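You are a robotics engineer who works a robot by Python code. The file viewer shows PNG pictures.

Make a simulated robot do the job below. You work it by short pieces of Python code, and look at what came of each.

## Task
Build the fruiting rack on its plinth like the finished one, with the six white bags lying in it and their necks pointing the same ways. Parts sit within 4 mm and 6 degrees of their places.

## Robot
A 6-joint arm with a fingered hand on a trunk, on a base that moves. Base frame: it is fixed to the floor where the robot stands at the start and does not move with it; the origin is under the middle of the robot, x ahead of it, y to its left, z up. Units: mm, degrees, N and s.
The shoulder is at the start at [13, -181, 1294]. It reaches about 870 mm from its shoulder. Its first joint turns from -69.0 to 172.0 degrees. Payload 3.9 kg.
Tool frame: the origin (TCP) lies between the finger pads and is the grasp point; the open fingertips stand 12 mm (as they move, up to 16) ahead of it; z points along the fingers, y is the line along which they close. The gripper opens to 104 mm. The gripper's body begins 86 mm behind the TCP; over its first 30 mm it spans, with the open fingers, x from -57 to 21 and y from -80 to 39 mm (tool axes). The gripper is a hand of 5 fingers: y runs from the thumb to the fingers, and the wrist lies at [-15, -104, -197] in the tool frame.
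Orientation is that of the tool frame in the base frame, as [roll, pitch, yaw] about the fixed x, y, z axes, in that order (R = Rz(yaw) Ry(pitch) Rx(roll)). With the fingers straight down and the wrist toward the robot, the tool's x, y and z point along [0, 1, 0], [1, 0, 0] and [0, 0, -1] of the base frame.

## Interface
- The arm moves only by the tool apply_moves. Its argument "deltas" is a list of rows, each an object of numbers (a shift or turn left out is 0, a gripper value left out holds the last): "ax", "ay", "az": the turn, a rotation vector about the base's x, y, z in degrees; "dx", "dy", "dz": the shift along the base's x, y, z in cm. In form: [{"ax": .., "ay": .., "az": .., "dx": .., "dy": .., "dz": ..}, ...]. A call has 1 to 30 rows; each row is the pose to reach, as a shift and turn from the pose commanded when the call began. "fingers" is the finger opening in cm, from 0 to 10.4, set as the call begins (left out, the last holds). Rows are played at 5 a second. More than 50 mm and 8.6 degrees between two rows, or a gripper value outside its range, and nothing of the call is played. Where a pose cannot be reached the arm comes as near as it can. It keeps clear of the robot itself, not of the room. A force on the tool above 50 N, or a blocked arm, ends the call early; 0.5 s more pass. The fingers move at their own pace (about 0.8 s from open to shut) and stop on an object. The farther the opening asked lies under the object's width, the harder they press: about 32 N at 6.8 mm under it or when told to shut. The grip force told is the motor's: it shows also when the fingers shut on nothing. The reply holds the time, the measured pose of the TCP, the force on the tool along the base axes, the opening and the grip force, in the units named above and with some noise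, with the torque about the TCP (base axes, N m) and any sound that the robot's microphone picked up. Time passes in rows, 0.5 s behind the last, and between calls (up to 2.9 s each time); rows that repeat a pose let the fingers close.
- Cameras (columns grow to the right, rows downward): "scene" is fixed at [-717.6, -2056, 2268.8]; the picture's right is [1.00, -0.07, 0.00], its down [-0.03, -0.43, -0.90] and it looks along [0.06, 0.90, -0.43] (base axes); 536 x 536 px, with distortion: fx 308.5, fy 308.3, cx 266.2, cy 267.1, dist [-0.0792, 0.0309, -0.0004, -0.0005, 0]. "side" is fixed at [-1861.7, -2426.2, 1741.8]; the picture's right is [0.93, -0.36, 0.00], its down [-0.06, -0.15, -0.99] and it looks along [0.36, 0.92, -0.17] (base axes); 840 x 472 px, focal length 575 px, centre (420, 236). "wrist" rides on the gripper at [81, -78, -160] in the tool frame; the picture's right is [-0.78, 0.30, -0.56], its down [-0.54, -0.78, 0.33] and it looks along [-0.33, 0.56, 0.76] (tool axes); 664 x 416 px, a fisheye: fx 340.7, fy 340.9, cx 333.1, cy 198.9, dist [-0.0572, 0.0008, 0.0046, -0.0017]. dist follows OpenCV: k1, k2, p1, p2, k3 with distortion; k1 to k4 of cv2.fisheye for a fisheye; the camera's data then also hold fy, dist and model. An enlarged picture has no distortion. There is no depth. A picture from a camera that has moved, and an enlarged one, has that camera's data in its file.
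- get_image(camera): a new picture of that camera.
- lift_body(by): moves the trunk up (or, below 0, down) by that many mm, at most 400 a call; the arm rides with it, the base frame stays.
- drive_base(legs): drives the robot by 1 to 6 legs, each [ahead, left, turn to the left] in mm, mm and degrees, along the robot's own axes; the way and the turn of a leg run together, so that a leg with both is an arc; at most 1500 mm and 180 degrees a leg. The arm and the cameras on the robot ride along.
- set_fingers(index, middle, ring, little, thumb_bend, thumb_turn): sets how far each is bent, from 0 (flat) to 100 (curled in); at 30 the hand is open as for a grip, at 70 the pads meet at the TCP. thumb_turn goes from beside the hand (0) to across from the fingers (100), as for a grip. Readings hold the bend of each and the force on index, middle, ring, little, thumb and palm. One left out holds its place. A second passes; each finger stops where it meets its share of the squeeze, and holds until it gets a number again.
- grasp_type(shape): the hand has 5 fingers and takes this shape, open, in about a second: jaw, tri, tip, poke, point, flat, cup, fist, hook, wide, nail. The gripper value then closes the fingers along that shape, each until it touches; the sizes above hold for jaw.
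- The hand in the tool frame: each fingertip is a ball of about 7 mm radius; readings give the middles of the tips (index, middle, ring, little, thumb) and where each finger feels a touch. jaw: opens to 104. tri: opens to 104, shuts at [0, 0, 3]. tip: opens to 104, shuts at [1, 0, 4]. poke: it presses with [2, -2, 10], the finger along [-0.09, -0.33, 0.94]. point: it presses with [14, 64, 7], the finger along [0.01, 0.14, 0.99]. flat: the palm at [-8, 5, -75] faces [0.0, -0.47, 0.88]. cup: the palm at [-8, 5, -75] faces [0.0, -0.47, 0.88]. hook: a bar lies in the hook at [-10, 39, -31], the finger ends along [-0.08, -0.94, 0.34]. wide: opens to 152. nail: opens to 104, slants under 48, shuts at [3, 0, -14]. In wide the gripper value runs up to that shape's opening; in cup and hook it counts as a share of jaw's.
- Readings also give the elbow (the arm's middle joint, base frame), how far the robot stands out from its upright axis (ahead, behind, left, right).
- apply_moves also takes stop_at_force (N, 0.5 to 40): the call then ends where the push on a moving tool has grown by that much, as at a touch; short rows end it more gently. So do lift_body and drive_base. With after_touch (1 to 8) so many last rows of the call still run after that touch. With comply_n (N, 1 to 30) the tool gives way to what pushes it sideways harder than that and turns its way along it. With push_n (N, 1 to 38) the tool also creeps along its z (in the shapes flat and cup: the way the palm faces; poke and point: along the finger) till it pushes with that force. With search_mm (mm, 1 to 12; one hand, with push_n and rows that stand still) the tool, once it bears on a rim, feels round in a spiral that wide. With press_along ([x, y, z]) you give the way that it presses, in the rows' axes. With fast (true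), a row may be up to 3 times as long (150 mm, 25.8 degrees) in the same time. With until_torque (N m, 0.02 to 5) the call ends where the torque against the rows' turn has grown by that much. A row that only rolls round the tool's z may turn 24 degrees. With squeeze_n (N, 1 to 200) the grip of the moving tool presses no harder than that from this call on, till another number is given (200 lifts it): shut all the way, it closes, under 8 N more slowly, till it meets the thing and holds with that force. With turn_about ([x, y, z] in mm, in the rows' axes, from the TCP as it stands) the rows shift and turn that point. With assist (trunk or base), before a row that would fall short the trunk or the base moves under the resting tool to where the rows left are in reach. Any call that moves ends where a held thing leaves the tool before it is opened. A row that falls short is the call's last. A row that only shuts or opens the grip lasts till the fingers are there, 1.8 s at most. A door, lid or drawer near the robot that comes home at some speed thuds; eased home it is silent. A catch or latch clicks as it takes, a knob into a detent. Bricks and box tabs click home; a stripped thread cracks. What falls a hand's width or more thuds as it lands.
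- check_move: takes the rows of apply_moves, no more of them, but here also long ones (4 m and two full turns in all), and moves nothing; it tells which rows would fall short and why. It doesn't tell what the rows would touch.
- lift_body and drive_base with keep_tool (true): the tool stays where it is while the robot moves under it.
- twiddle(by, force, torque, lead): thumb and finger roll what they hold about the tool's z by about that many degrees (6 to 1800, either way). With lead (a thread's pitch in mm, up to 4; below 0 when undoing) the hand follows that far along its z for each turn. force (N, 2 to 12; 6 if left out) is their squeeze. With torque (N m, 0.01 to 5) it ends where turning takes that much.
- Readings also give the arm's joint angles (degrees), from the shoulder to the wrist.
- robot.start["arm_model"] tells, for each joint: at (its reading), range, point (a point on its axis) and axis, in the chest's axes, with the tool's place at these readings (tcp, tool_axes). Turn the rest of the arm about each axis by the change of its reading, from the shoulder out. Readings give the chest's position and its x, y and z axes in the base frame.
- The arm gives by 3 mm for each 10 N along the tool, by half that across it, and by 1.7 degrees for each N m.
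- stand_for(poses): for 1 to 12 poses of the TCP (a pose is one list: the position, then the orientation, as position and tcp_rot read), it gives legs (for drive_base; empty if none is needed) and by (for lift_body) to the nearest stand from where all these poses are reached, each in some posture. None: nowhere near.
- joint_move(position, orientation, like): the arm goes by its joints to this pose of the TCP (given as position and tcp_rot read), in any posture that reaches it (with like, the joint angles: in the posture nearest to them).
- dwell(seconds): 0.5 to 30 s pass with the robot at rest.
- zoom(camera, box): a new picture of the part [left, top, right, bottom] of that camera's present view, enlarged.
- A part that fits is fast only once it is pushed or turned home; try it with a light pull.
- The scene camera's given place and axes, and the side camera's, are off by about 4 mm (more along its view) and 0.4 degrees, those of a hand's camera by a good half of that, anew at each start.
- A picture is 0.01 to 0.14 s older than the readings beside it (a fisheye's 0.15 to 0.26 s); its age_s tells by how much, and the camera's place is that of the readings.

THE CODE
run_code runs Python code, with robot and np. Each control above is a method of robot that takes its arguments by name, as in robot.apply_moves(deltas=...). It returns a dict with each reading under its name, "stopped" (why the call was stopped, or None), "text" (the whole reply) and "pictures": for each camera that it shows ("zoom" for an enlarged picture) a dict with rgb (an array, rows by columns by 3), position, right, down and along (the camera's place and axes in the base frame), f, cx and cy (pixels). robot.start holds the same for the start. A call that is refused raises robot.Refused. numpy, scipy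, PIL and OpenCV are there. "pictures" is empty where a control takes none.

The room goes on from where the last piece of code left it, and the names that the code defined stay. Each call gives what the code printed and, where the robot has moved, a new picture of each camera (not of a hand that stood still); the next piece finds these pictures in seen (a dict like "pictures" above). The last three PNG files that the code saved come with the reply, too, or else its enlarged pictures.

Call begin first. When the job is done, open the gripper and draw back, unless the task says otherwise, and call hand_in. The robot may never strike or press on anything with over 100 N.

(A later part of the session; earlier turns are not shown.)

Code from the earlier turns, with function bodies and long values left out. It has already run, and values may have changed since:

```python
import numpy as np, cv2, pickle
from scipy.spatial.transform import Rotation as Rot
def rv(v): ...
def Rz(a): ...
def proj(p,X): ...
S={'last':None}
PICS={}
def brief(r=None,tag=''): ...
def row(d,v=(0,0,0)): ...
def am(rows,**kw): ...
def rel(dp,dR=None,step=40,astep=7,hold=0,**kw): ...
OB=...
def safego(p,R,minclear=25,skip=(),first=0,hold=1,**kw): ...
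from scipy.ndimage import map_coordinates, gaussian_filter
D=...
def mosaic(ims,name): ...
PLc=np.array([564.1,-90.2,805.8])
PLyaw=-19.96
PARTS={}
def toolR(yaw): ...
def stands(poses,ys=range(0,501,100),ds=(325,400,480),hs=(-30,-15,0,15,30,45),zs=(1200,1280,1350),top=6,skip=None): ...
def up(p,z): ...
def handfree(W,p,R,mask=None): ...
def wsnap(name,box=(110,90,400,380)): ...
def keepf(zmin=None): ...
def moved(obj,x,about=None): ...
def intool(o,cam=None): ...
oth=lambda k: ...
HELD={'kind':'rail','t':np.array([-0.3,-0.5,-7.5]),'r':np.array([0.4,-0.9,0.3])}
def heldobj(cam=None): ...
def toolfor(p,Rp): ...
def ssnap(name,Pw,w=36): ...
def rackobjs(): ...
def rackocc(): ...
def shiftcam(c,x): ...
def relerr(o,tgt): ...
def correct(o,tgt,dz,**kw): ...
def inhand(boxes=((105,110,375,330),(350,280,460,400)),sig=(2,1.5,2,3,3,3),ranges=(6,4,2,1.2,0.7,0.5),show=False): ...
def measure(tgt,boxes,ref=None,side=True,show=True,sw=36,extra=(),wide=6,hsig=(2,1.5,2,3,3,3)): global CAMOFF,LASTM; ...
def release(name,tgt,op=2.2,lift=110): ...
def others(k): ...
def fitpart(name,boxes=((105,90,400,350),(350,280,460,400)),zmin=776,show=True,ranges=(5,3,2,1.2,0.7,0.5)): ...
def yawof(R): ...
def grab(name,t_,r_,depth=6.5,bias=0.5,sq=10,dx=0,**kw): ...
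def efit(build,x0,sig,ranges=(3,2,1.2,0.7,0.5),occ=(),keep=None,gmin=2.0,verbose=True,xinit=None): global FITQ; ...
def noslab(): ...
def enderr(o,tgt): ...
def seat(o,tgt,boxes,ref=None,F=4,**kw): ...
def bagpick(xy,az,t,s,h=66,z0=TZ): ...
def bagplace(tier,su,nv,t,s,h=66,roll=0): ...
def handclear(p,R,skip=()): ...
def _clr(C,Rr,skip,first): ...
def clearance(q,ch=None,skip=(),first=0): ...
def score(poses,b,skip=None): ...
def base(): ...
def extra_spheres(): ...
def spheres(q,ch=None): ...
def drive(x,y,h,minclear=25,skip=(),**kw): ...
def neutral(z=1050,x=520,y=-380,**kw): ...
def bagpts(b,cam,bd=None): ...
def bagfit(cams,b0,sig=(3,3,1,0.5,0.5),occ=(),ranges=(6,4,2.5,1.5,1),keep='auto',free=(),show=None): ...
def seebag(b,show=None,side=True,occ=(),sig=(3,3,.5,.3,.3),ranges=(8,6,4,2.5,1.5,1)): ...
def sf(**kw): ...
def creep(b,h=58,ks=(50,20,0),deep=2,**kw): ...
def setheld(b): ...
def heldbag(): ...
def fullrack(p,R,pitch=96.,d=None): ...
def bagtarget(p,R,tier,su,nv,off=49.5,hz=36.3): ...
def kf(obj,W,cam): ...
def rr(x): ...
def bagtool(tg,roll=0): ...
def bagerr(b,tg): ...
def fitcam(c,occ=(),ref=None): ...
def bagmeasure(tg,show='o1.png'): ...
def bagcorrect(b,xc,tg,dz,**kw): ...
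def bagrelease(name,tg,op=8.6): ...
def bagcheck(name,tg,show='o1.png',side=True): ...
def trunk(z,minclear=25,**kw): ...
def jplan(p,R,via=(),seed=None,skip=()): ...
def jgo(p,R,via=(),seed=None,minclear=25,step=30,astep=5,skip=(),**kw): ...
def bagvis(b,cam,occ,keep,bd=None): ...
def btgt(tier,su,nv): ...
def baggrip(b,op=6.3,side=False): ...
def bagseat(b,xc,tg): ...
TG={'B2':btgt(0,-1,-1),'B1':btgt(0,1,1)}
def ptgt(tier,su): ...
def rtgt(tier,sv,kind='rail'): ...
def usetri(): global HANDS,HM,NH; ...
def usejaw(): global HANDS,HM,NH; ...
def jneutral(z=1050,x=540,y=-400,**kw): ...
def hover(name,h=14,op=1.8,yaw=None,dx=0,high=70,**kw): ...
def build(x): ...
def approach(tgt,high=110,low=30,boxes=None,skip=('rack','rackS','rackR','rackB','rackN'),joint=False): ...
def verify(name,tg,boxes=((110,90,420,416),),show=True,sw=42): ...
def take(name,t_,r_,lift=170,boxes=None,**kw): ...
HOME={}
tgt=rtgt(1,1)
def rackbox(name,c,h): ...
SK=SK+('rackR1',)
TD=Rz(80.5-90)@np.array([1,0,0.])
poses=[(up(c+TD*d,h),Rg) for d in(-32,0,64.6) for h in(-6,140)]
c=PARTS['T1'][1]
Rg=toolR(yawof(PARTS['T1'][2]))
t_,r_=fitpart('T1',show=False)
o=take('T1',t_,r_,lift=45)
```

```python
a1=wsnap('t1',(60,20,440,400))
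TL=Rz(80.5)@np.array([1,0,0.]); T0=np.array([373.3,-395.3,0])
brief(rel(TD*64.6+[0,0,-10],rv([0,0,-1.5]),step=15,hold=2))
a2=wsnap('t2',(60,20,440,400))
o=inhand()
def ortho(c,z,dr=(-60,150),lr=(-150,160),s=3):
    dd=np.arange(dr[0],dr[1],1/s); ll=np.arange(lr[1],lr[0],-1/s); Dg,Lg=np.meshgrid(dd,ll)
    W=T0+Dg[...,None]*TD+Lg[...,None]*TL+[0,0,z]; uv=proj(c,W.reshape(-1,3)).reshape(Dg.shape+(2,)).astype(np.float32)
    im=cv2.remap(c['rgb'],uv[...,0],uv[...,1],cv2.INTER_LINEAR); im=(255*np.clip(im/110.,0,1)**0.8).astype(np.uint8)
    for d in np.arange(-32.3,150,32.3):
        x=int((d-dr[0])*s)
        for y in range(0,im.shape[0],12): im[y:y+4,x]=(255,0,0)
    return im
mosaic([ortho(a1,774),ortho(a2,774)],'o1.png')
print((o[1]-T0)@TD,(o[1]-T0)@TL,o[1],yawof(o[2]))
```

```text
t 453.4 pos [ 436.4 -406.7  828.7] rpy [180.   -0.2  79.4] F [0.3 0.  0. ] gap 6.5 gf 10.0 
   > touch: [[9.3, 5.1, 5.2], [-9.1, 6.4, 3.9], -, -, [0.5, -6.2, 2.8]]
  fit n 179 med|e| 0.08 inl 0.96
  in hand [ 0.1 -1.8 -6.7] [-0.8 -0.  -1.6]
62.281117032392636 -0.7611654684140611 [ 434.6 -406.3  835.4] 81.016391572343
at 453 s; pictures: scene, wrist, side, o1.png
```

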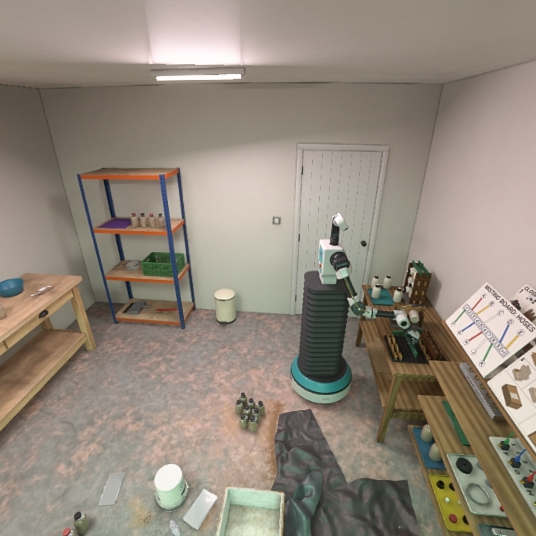

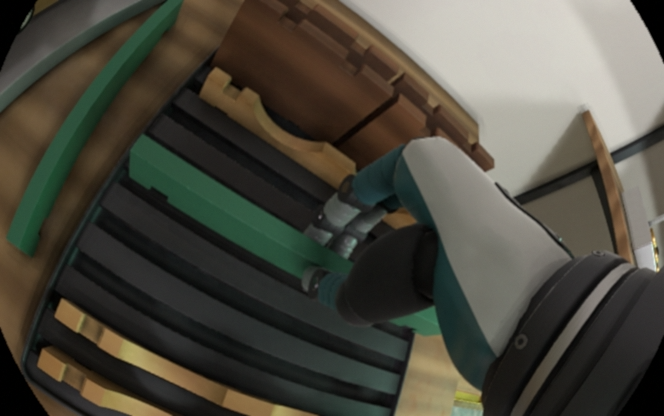

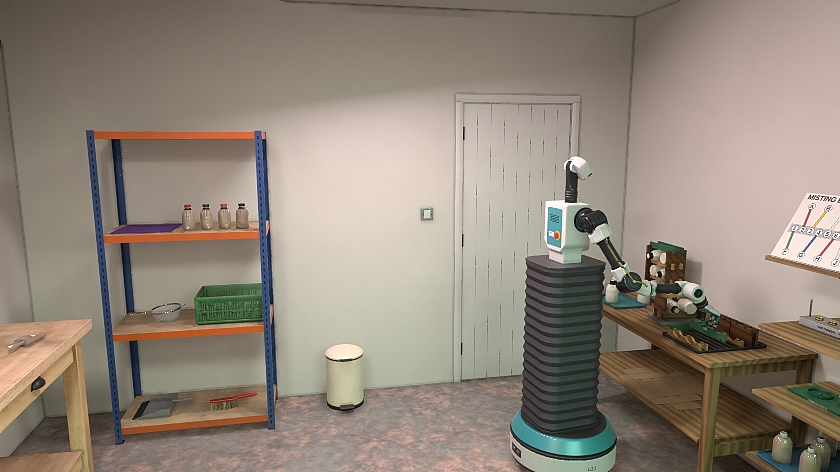

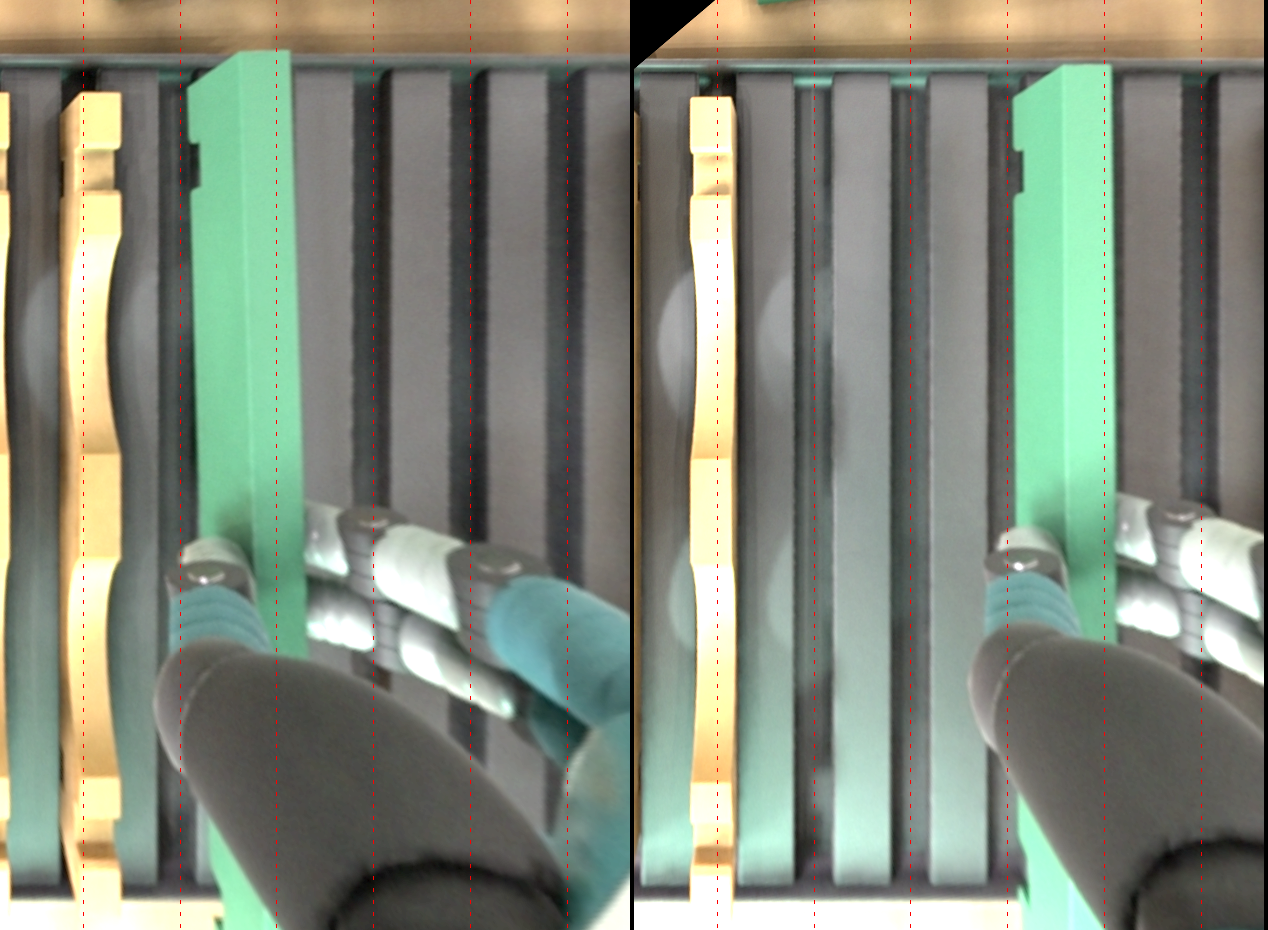

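```python
def ribfit(c,slots,ls,z=774.5,sides=(-1,1)):
    "offset and turn of the slot grid as seen in camera c"
    out=[]
    for d0 in slots:
        for l in ls:
            for sd in sides:
                dd=d0+sd*6.5+np.arange(-3.5,3.51,0.1); W=T0+dd[:,None,None]*TD+(l+np.arange(-8,8.1,1))[None,:,None]*TL+[0,0,z]
                Wf=W.reshape(-1,3)
                if not handfree(Wf,c['tcp'],c['R']).all(): continue
                uv=proj(c,Wf); h,w=c['rgb'].shape[:2]
                if uv.min()<2 or uv[:,0].max()>w-3 or uv[:,1].max()>h-3: continue
                v=map_coordinates(c['g'].mean(2),[uv[:,1],uv[:,0]],order=1).reshape(len(dd),-1).mean(1)
                g=sd*np.gradient(gaussian_filter(v,3)); i=g.argmax()
                if 2<i<len(dd)-3: out.append((l,dd[i]-d0-sd*6.5,sd,g[i]))
    o=np.array(out); A=np.c_[np.ones(len(o)),o[:,0]/100,o[:,2]]; w=np.ones(len(o))
    for it in range(6):
        x=np.linalg.lstsq(A*w[:,None],o[:,1]*w,rcond=None)[0]; e=o[:,1]-A@x; w=1/np.sqrt(1+(e/0.4)**2)
    print('  ribs n',len(o),'off %.2f slope %.2f halfw %.2f med %.2f'%(x[0],x[1],6.5+x[2],np.median(abs(e)))); return x
def slotmeasure(d0,slots,ls,l0=0,ztop=798.,boxes=((60,20,440,400),(350,280,460,400))):
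    cams=[wsnap('m%d'%i,b) for i,b in enumerate(boxes)]; h0=heldobj()
    x,sd=efit(lambda x:(cams,[moved(h0,x)],D),np.zeros(6),(2,1.5,2,3,3,3),keep=keepf(),ranges=(4,2,1.2,0.7,0.5)); o=moved(h0,x); HELD['t'],HELD['r']=intool(o)
    x=ribfit(cams[0],slots,ls); tg=(o[0],T0+TD*(d0+x[0]+x[1]*l0/100)+TL*l0+[0,0,ztop],Rz(80.5-np.degrees(x[1]/100)))
    print('  ends',np.round(enderr(o,tg).ravel(),2),'turn',relerr(o,tg)[1]); return o,tg
CAMOFF=np.zeros(6)
o,tg=slotmeasure(64.6,(0,32.3),np.arange(-100,111,15))
for it in range(3):
    correct(o,tg,14,step=4,astep=1)
    o,tg=slotmeasure(64.6,(0,32.3),np.arange(-100,111,15))
    if np.abs(enderr(o,tg)[:,1]).max()<0.6: break
```

```text
fit n 211 med|e| 0.12 inl 0.90
  ribs n 60 off -0.46 slope -0.01 halfw 6.53 med 0.11
  ends [-1.1  3.3 40.2 -1.1  0.4 36.8] turn [-1.2 -1.   0.8]
 t 456.0 pos [ 439.8 -405.4  803.5] rpy [-179.     0.8   78.4] F [0.6 0.8 0.1] gap 6.5 gf 9.6 
   > touch: [[8.6, 5.8, 5.1], [-9.4, 6.5, 3.5], -, -, [0.7, -6.3, 2.5]]
  fit n 208 med|e| 0.13 inl 0.86
  ribs n 58 off -0.29 slope 0.05 halfw 6.54 med 0.19
  ends [ 0.7 -0.1 15.5  0.8 -0.7 12.1] turn [ 0.  -1.   0.2]
 t 456.6 pos [ 438.4 -406.2  803.6] rpy [-179.1    1.7   78.4] F [ 0.7 -0.5  0.3] gap 6.5 gf 10.2 
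   > touch: [[8.9, 5.7, 5.7], [-8.9, 5.0, 4.0], -, -, [-1.0, -6.2, 3.0]]
  fit n 208 med|e| 0.12 inl 0.92
  ribs n 58 off -0.45 slope 0.04 halfw 6.57 med 0.16
  ends [-0.3  0.7 15.8 -0.3  0.6 12.1] turn [-0.1 -1.1  0. ]
 t 457.7 pos [ 438.7 -406.7  803.4] rpy [-179.2    2.6   78.3] F [-0.9  0.4 -0.2] gap 6.5 gf 9.6 
   > touch: [[8.3, 4.7, 3.9], [-10.1, 6.3, 4.2], -, -, [0.0, -5.6, 2.3]]
  fit n 210 med|e| 0.13 inl 0.88
  ribs n 58 off -0.92 slope 0.21 halfw 6.55 med 0.17
  ends [-0.7  0.5 15.4 -0.6 -0.9 11.9] turn [ 0.  -1.   0.4]
at 458 s; pictures: scene, wrist, side, 653_zoom.png, 655_zoom.png, 656_zoom.png
```

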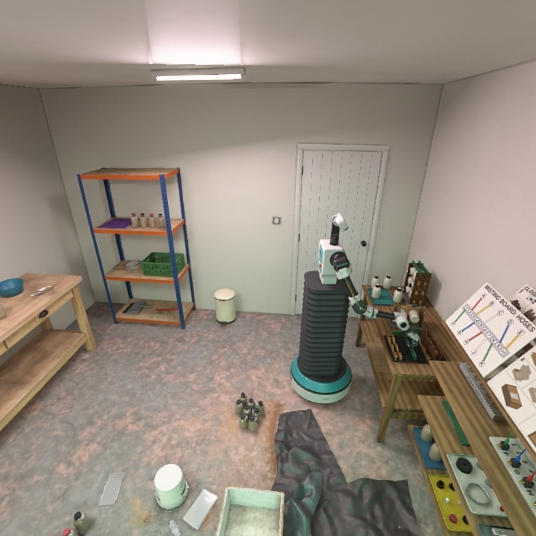

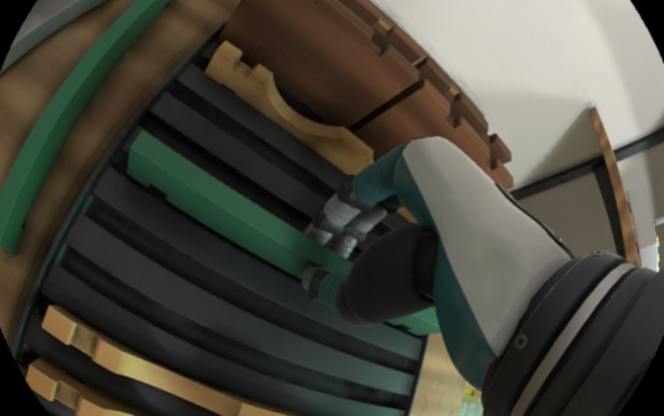

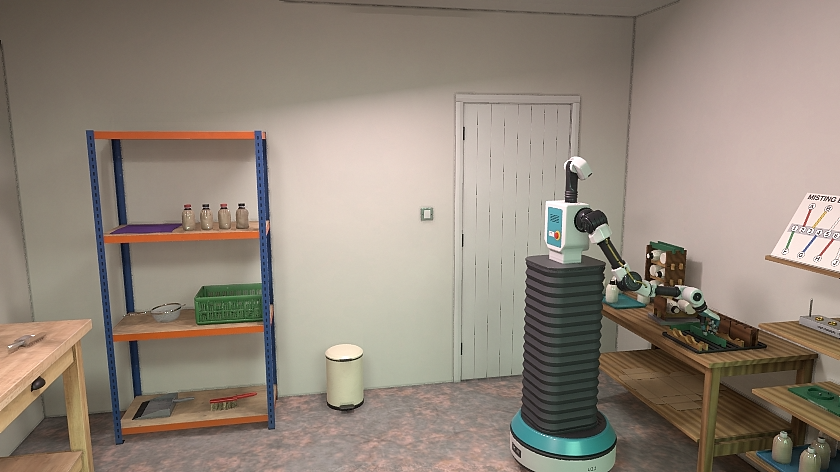

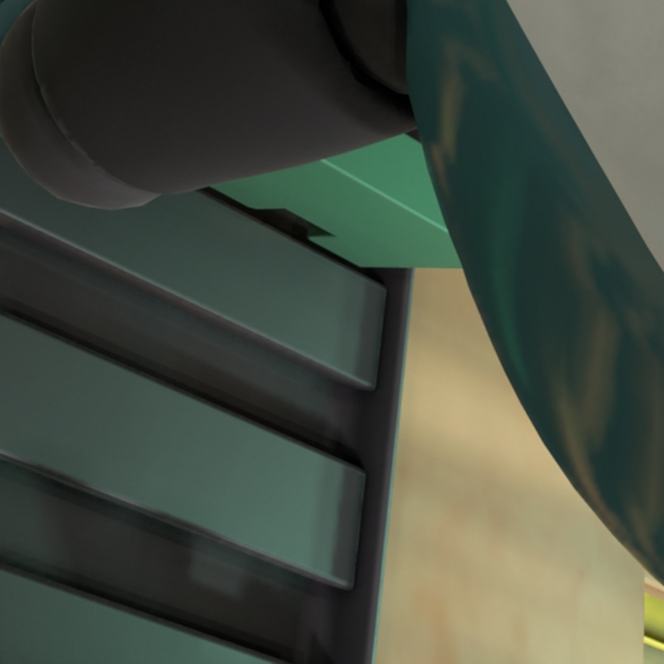

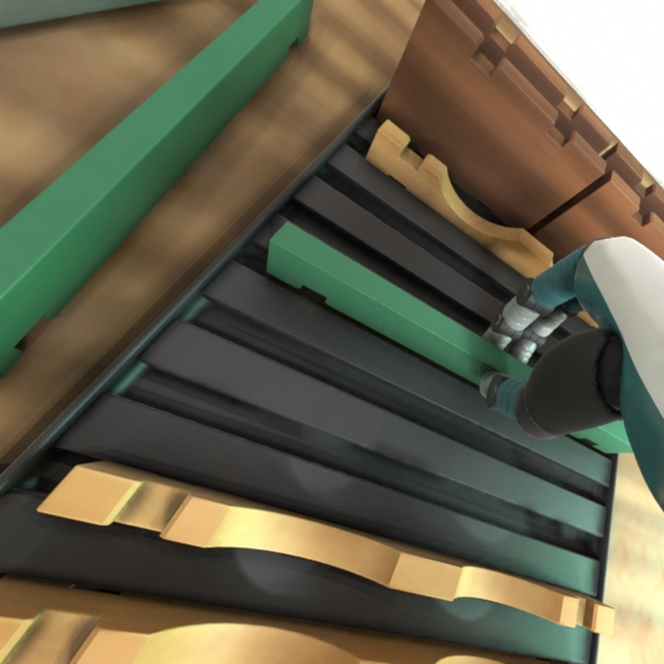

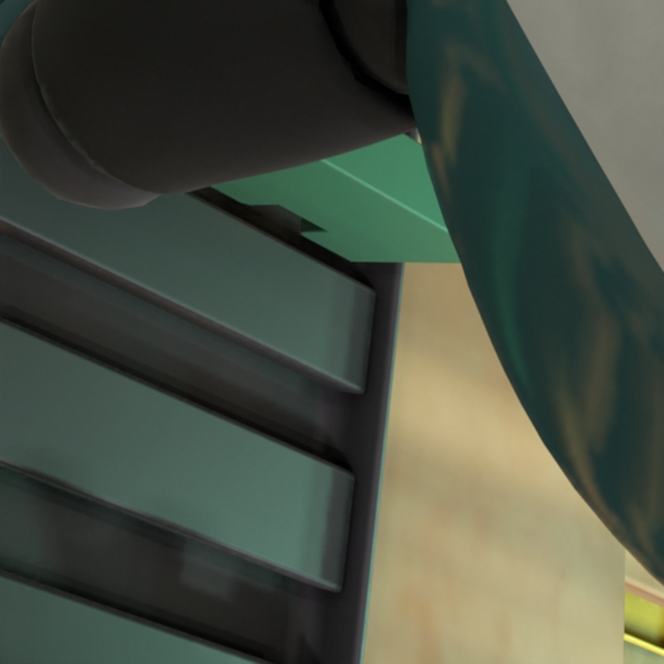

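```python
brief(rel([0,0,0],rv(TD*-2.5),hold=2))
o,tg=slotmeasure(64.6,(0,32.3),np.arange(-100,111,15))
e=enderr(o,tg)
def nopitch(o,tg):
    v=Rot.from_matrix(tg[2].T@o[2]).as_rotvec(degrees=True); v[1]=0; return (o[0],o[1],tg[2]@rv(v))
if np.abs(e[:,1]).max()>0.7:
    correct(nopitch(o,tg),tg,13,step=4,astep=1); o,tg=slotmeasure(64.6,(0,32.3),np.arange(-100,111,15)); e=enderr(o,tg)
r=rel([0,0,-e[:,2].mean()-1],step=1.5,stop_at_force=2.5); brief(r)
o,tg=slotmeasure(64.6,(0,32.3),np.arange(-100,111,15))
mosaic([PICS['m0']['rgb'],PICS['m1']['rgb']],'o1.png')
```

```text
t 458.5 pos [ 439.3 -405.6  803. ] rpy [-179.     5.3   78.4] F [ 0.2  0.7 -0.4] gap 6.4 gf 9.8 
   > touch: [[9.1, 4.7, 3.8], [-9.4, 4.8, 4.6], -, -, [0.1, -7.2, 3.5]]
  fit n 227 med|e| 0.14 inl 0.91
  ribs n 58 off -0.21 slope 0.04 halfw 6.55 med 0.26
  ends [ 0.4 -0.1 13.3  0.4  1.  12.2] turn [ 0.2 -0.3 -0.3]
 t 459.1 pos [ 440.6 -407.2  804.5] rpy [-179.     5.3   78.4] F [ 0.3  0.5 -0.2] gap 6.4 gf 10.1 
   > touch: [[9.4, 5.3, 3.6], [-9.3, 5.2, 4.0], -, -, [0.3, -6.8, 2.5]]
  fit n 229 med|e| 0.14 inl 0.91
  ribs n 58 off 0.79 slope 0.11 halfw 6.58 med 0.19
  ends [-0.9 -0.6 14.6 -0.9  0.5 13.7] turn [ 0.3 -0.3 -0.3]
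 t 460.6 pos [ 440.3 -406.8  801.7] rpy [-179.     5.3   78.4] F [-0.3  0.1 -0.1] gap 6.4 gf 9.4 STOP:stopped in row 5: the force on the tool changed by as much as was asked; the commanded pose now lies on the row's line, as far along as the tool got
   > touch: [[9.3, 4.9, 3.9], [-8.7, 5.1, 3.2], -, -, [-0.2, -6.7, 2.4]]
  fit n 230 med|e| 0.13 inl 0.90
  ribs n 58 off 0.44 slope 0.12 halfw 6.62 med 0.16
  ends [ 0.  -0.1 14.3  0.1  0.2  8.6] turn [ 0.1 -1.6 -0.1]
at 461 s; pictures: scene, wrist, side, o1.png
```

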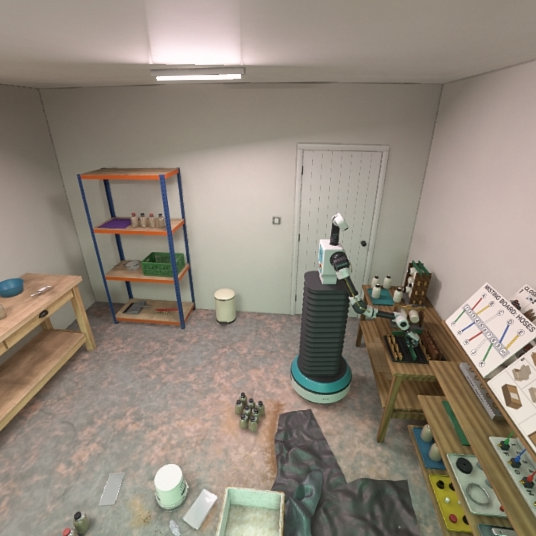

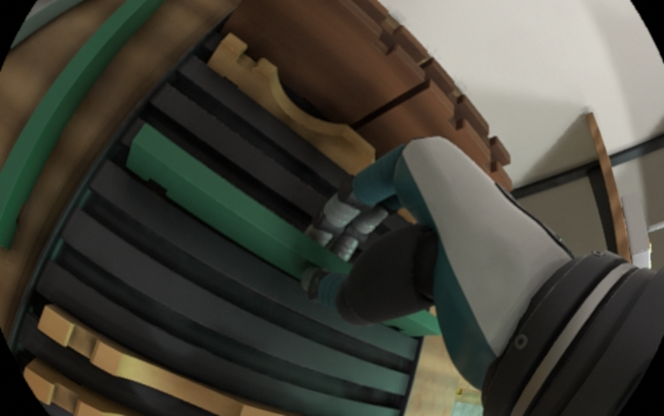

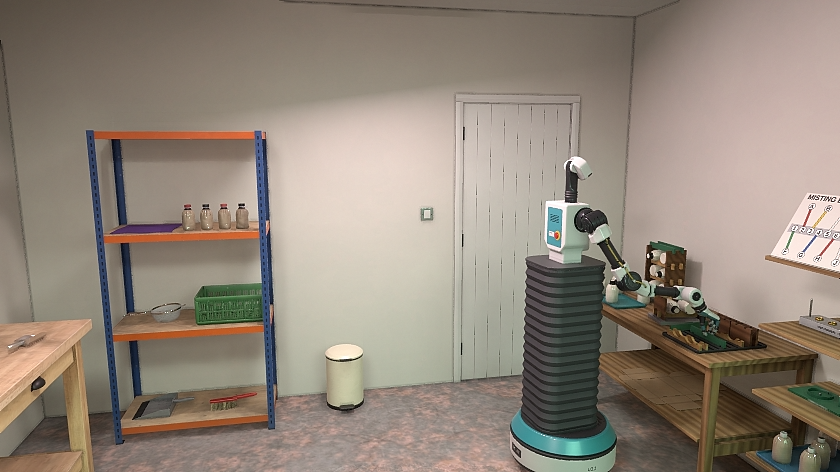

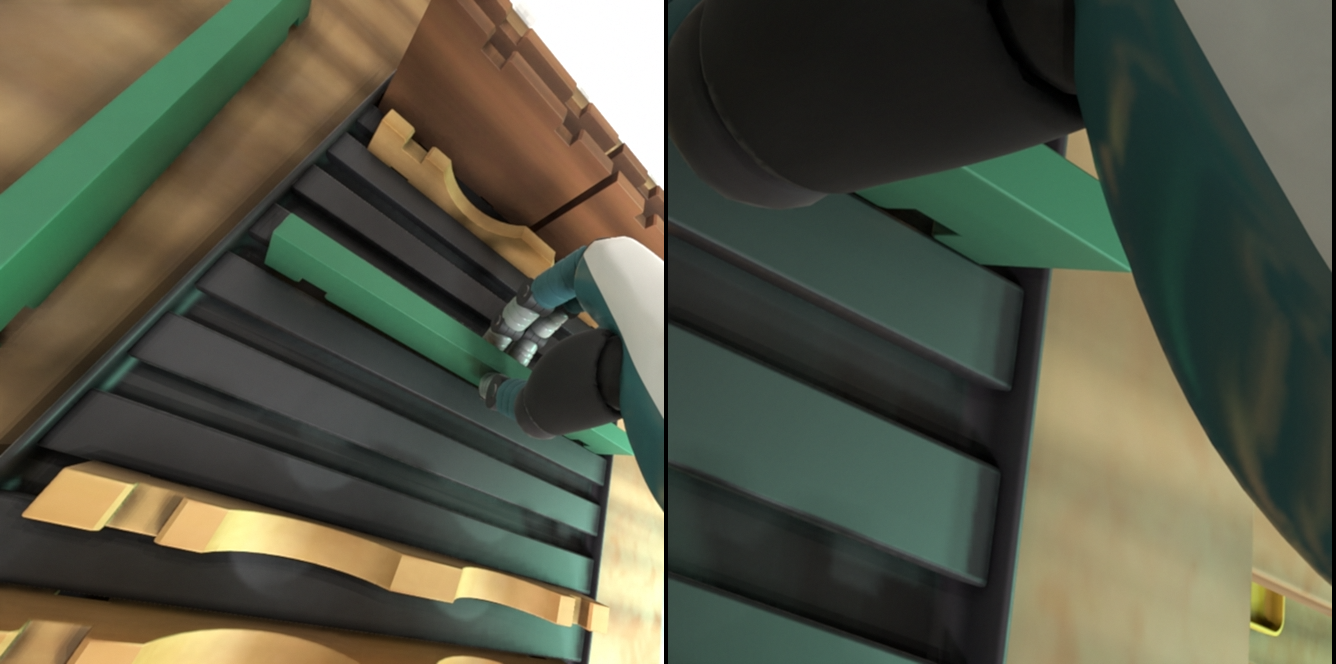

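```python
e=enderr(o,tg)
r=rel([0,0,-e[:,2].mean()-1],step=1.5,stop_at_force=3); brief(r)
o,tg=slotmeasure(64.6,(0,32.3),np.arange(-100,111,15))
mosaic([PICS['m0']['rgb'],PICS['m1']['rgb']],'o1.png')
```

```text
t 461.9 pos [ 440.  -406.8  801.4] rpy [-179.     5.4   78.4] F [-0.6  0.5  1.1] gap 6.5 gf 10.0 STOP:stopped in row 4: the force on the tool changed by as much as was asked; the commanded pose now lies on the row's line, as far along as the tool got
   > touch: [[8.9, 4.7, 3.2], [-9.4, 5.5, 3.1], -, -, [0.0, -7.0, 3.5]]
  fit n 230 med|e| 0.13 inl 0.90
  ribs n 58 off 0.30 slope 0.06 halfw 6.62 med 0.18
  ends [ 0.1  0.2 14.5  0.2  0.4  8.8] turn [ 0.2 -1.6 -0.1]
at 462 s; pictures: scene, wrist, side, o1.png
```

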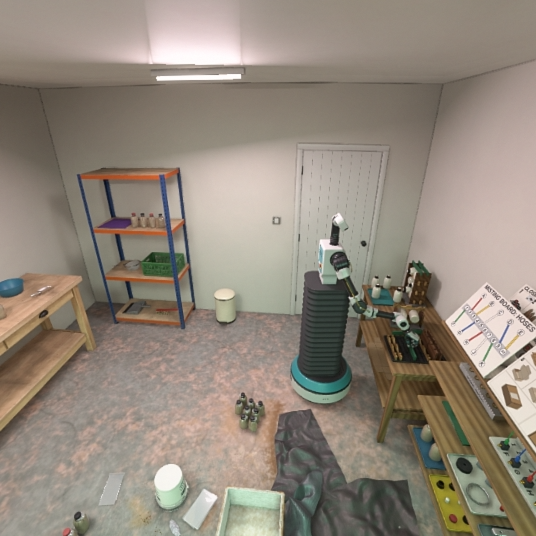

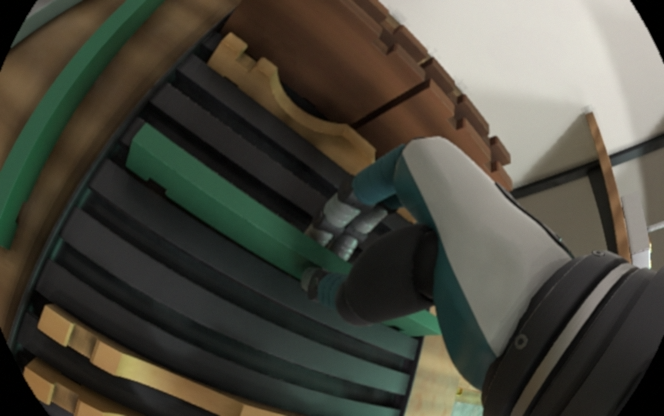

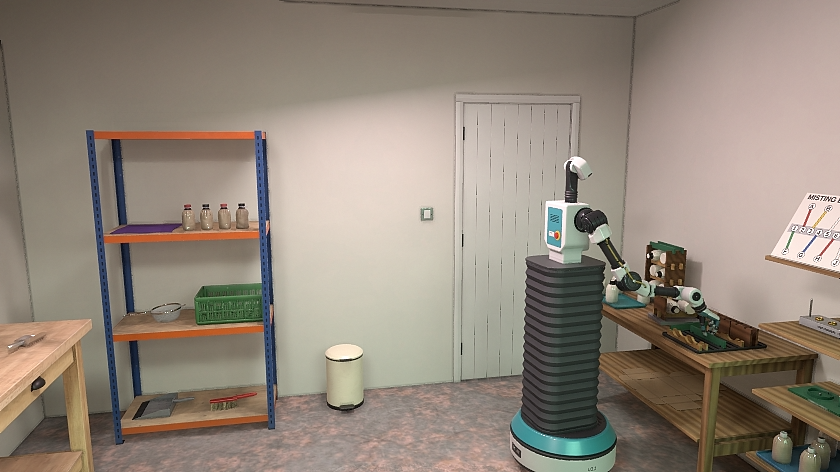

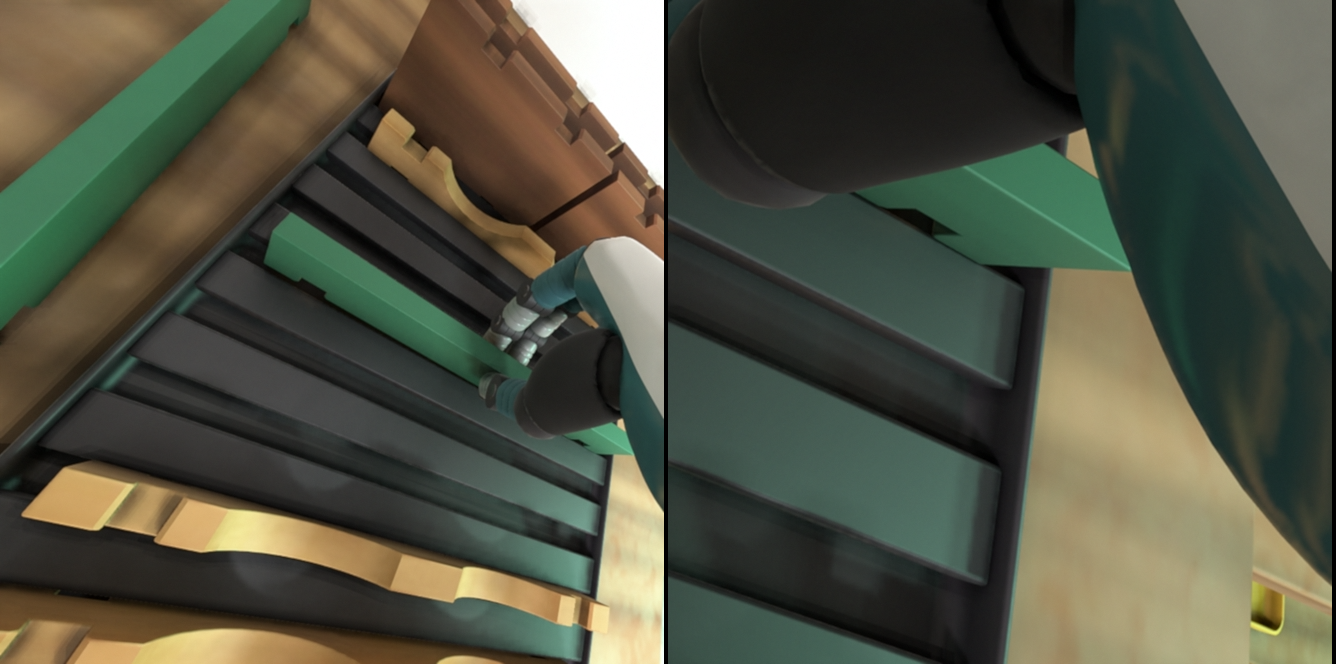

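```python
print(S['last']['torque'])
rows=[row(TD*d) for d in(0,-0.5,-1,-1.3,-1,-0.5,0,0.5,1,1.3,1,0.5,0,0)]
r=am(rows,push_n=2,press_along=[0,0,-1]); brief(r); print(r['text'][:600])
o,tg=slotmeasure(64.6,(0,32.3),np.arange(-100,111,15))
mosaic([PICS['m0']['rgb'],PICS['m1']['rgb']],'o1.png')
```

```text
[-0.01, 0.0, -0.04]
 t 465.1 pos [ 440.7 -406.7  797.2] rpy [-179.     5.4   78.4] F [ 0.2  1.1 -0.5] gap 6.2 gf 9.9 
   > touch: [[9.6, 5.4, 3.9], [-8.3, 4.7, 2.5], -, -, [0.4, -6.9, 3.0]]
clock: 465.1
position: [440.7, -406.7, 797.2]
tcp_rot: [-179.0, 5.4, 78.4]
force: [0.2, 1.1, -0.5]
torque: [-0.02, 0.0, -0.01]
finger_gap: 6.2
finger_force: 9.9
shape: tri
bend: [67.0, 68.0, 100.0, 100.0, 67.0, 100.0]
finger forces: [5.2, 4.1, 0.1, 0.0, 9.7, 0.0]
fingertips: [[9.6, 9.6, 3.7], [-8.3, 11.3, 4.5], [-25.1, -4.2, -64.8], [-37.2, -5.5, -70.9], [-1.2, -12.0, 2.9]]
touch: [[9.6, 5.4, 3.9], [-8.3, 4.7, 2.5], -, -, [0.4, -6.9, 3.0]]
joint angles: [21.4, 16.9, 0.0, 58.6, 9.7, -45.3, 0.9]
elbow: [63.7, -250.2, 1068.8]
joints allow a turn about the tool's z of: [70.0, -50.0]
trunk travel l
  fit n 205 med|e| 0.14 inl 0.86
  ribs n 58 off 0.20 slope 0.03 halfw 6.57 med 0.23
  ends [-0.1 -0.3  5.6 -0.1 -1.5  7.5] turn [0.3 0.5 0.4]
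at 465 s; pictures: scene, wrist, side, o1.png
```

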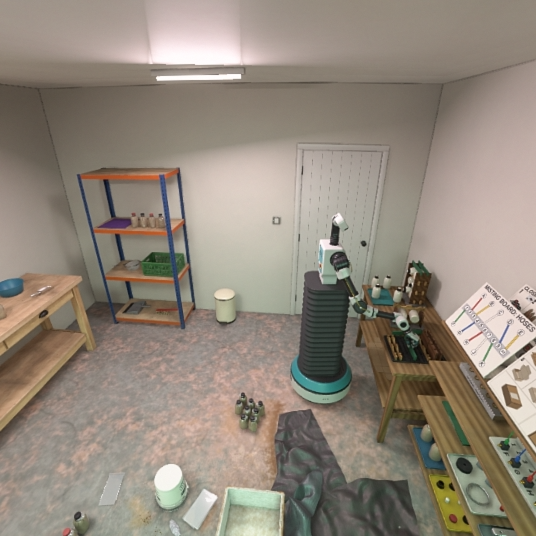

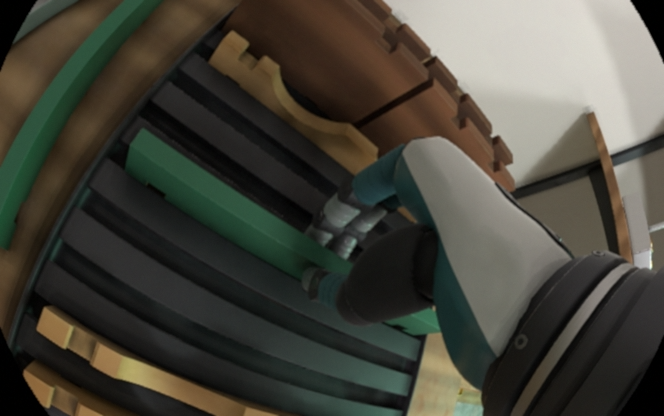

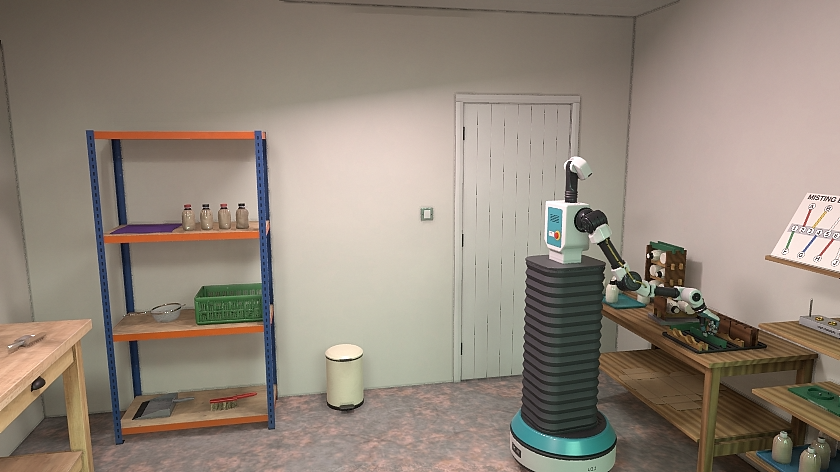

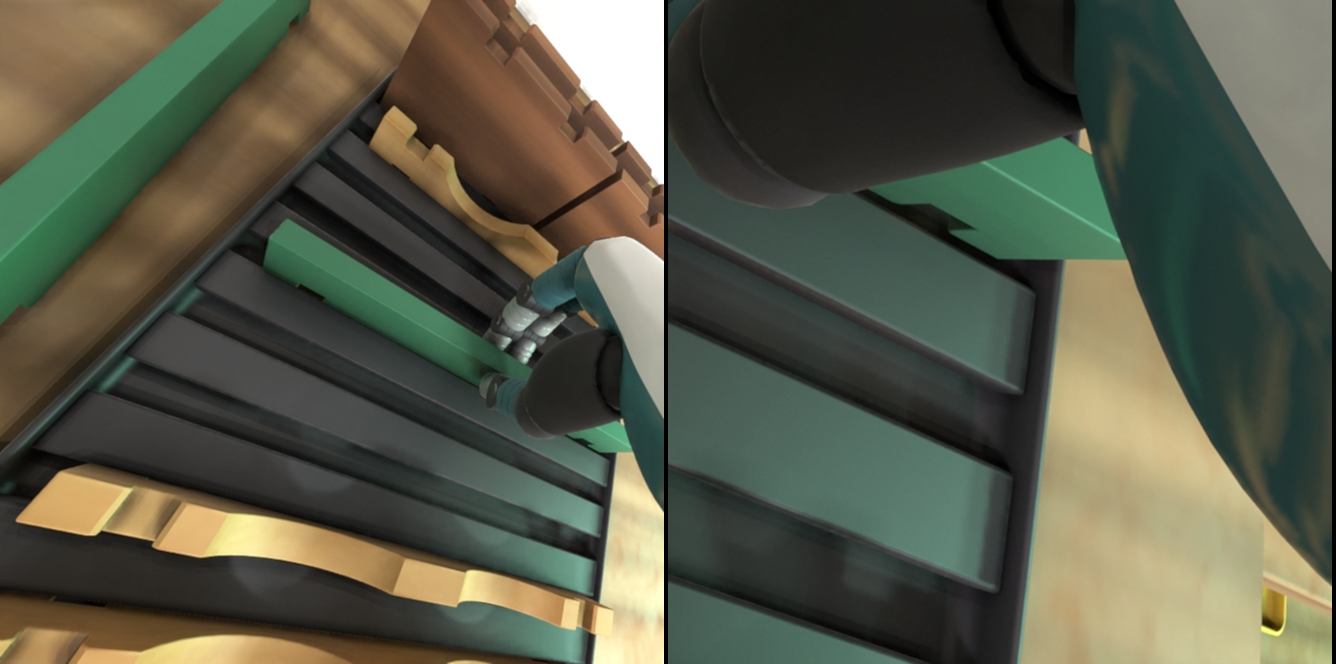

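```python
e=enderr(o,tg)
r=rel([0,0,-e[:,2].mean()-2]-TD*0.4,step=1.5,stop_at_force=3); brief(r)
o,tg=slotmeasure(64.6,(0,32.3),np.arange(-100,111,15))
mosaic([PICS['m0']['rgb'],PICS['m1']['rgb']],'o1.png')
```

```text
t 467.0 pos [ 439.1 -404.9  792.6] rpy [-178.9    5.2   78.5] F [0.3 1.2 1.1] gap 6.6 gf 9.9 STOP:stopped in row 6: the force on the tool changed by as much as was asked; the commanded pose now lies on the row's line, as far along as the tool got
   > touch: [[9.4, 4.4, 4.1], [-8.7, 4.8, 3.3], -, -, [0.1, -7.9, 2.9]]
  fit n 206 med|e| 0.14 inl 0.77
  ribs n 57 off -0.84 slope -0.01 halfw 6.60 med 0.25
  ends [ 2.1 -1.6  3.   2.1 -1.   2.6] turn [-2.3 -0.1 -0.2]
at 467 s; pictures: scene, wrist, side, o1.png
```

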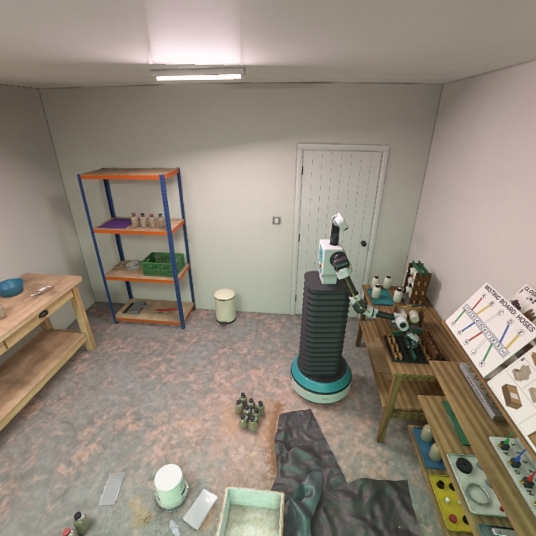

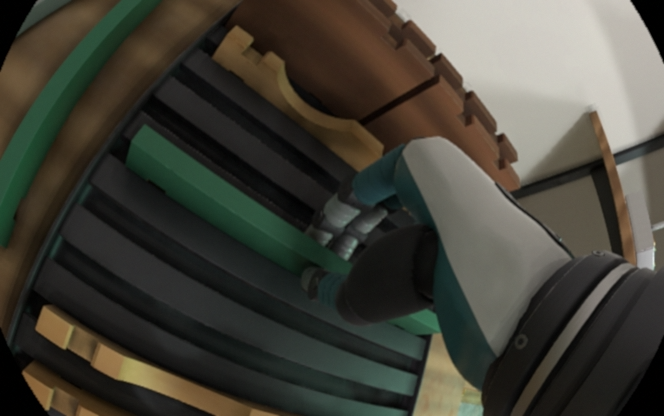

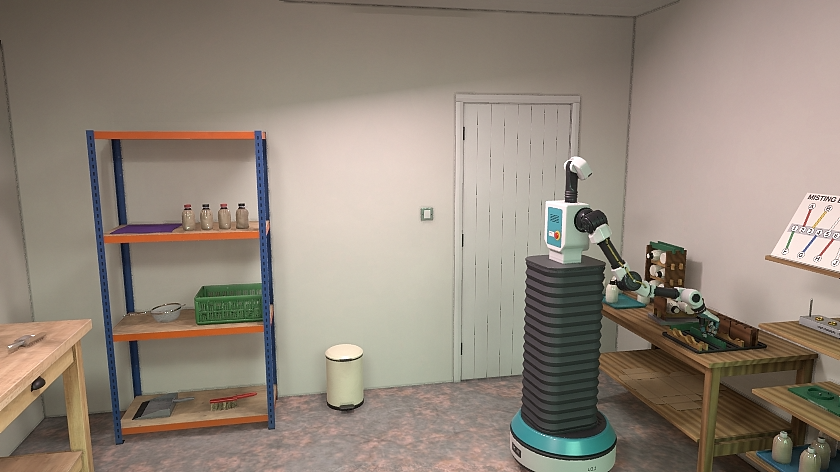

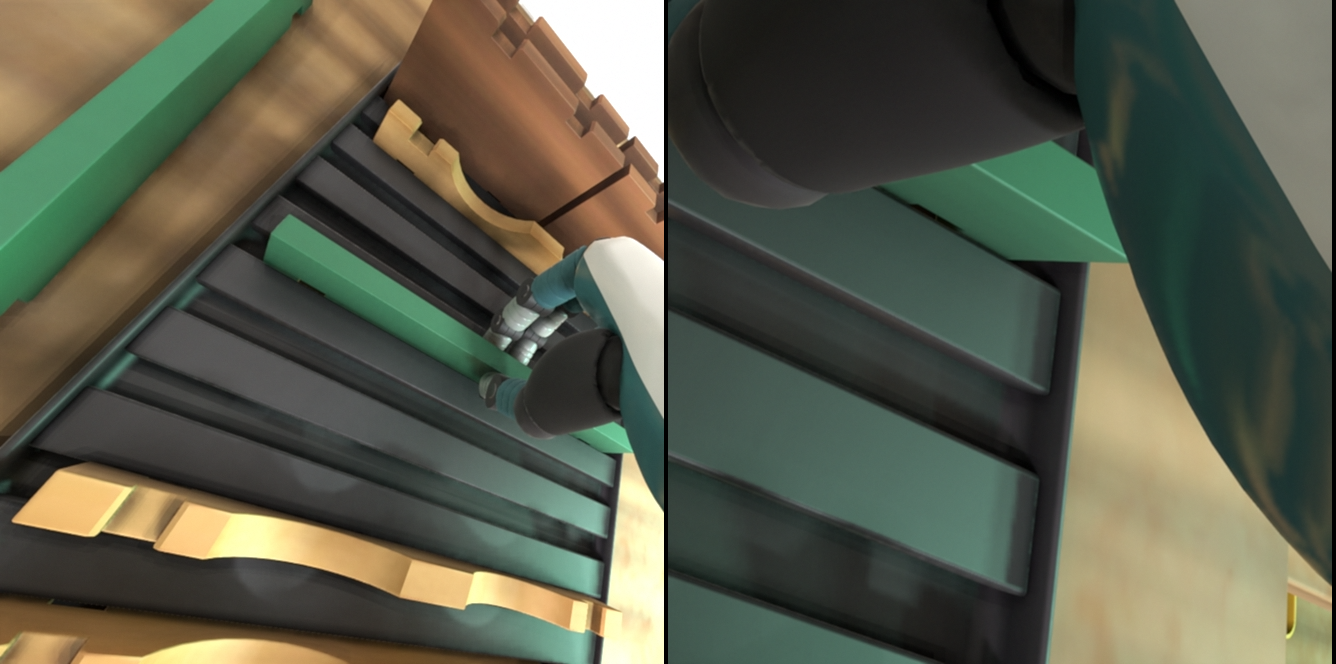

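```python
r=am([row([0,0,0])]*4,fingers=2.0); brief(r)
brief(rel([0,0,20],step=5)); brief(rel([0,0,50],step=20)); HELD['kind']=None
PARTS['T1']=['tie',tg[1]+TL*2+[0,0,0.5],tg[2]]
t_,r_=hover('R2',h=14,show=False)
o=take('R2',t_,r_,lift=170)
```

```text
t 468.5 pos [ 439.2 -405.   792.5] rpy [-178.9    5.5   78.4] F [ 0.5 -0.3  0.3] gap 20.1 gf 0.1 
 t 469.7 pos [ 438.3 -406.9  812.7] rpy [-178.9    5.5   78.4] F [-0.6 -0.4  0.2] gap 20.1 gf 0.1 
 t 470.9 pos [ 439.7 -407.3  861.5] rpy [-178.9    5.5   78.4] F [-0.5  0.4  0.4] gap 20.3 gf 0.1 
path True [ -5.   37.6   0.  107.3  26.6 -63.3  19. ] 37 0.32 (107.0, 'table', 1)
 t 473.0 pos [ 340.8 -391.1  924.9] rpy [179.4   0.2  80.5] F [ 0.7 -0.3 -0.3] gap 17.5 gf 0.1 
path True [ -1.6  25.6   0.   86.9  21.6 -48.8   6.8] 43 0.38 (229.0, 'rackP2', 12)
 t 474.7 pos [ 341.5 -388.2  812.1] rpy [-180.    -0.2   80.5] F [-0.1 -0.6 -0.3] gap 17.5 gf 0.1 
  fit n 238 med|e| 0.14 inl 0.88
  d [ 0.9 -0.8  0.9 -0.8 -0.  -0. ] sd [0.1 0.1 0.2 0.4 0.1 0.1]
   R2 [ 342.2 -389.5  797.9] in tool [-1.3  0.9 14.2] [-0.8 -0.2  0. ]
 t 475.6 pos [ 342.1 -389.1  807.4] rpy [-180.    -0.2   80.6] F [ 0.1 -0.8  1. ] gap 17.5 gf 0.1 
  fit n 237 med|e| 0.13 inl 0.87
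  d [ 0.2  0.8 -0.6 -0.1 -0.1  0.1] sd [0.1 0.1 0.2 0.4 0.1 0.1]
   R2 [ 341.5 -389.2  797.2] in tool [-0.2 -0.6 10.2] [-1.  -0.1  0.1]
 t 477.2 pos [ 343.1 -389.1  792.5] rpy [-180.    -0.2   80.6] F [ 0.4  0.1 -0.4] gap 17.5 gf 0.1 
 t 478.9 pos [ 343.4 -388.9  792.2] rpy [-180.    -0.1   80.5] F [ 0.4 -0.1  0.4] gap 8.4 gf 9.7 
   > touch: [[8.8, 4.1, 4.3], [-9.2, 5.9, 3.3], -, -, [0.0, -7.2, 3.0]]
[4.6, 4.3, 0.0, 0.0, 8.9, 0.0]
 t 480.3 pos [ 343.  -390.2  811.8] rpy [-180.    -0.1   80.5] F [ 0.2 -0.2  0.6] gap 8.4 gf 10.1 
   > touch: [[9.1, 5.3, 3.1], [-9.2, 5.0, 3.6], -, -, [0.2, -7.0, 2.7]]
 t 482.3 pos [ 342.6 -389.3  961.3] rpy [-179.6   -0.2   80.5] F [ 0.8  1.1 -0.5] gap 8.9 gf 9.7 
   > touch: [[7.8, 6.1, 4.0], [-8.1, 4.9, 2.5], -, -, [0.1, -7.7, 3.3]]
  fit n 272 med|e| 0.06 inl 0.96
  in hand [ 0.1 -1.  -7.2] [ 0.7 -0.5  2. ]
at 482 s; pictures: scene, wrist, side, o1.png
```

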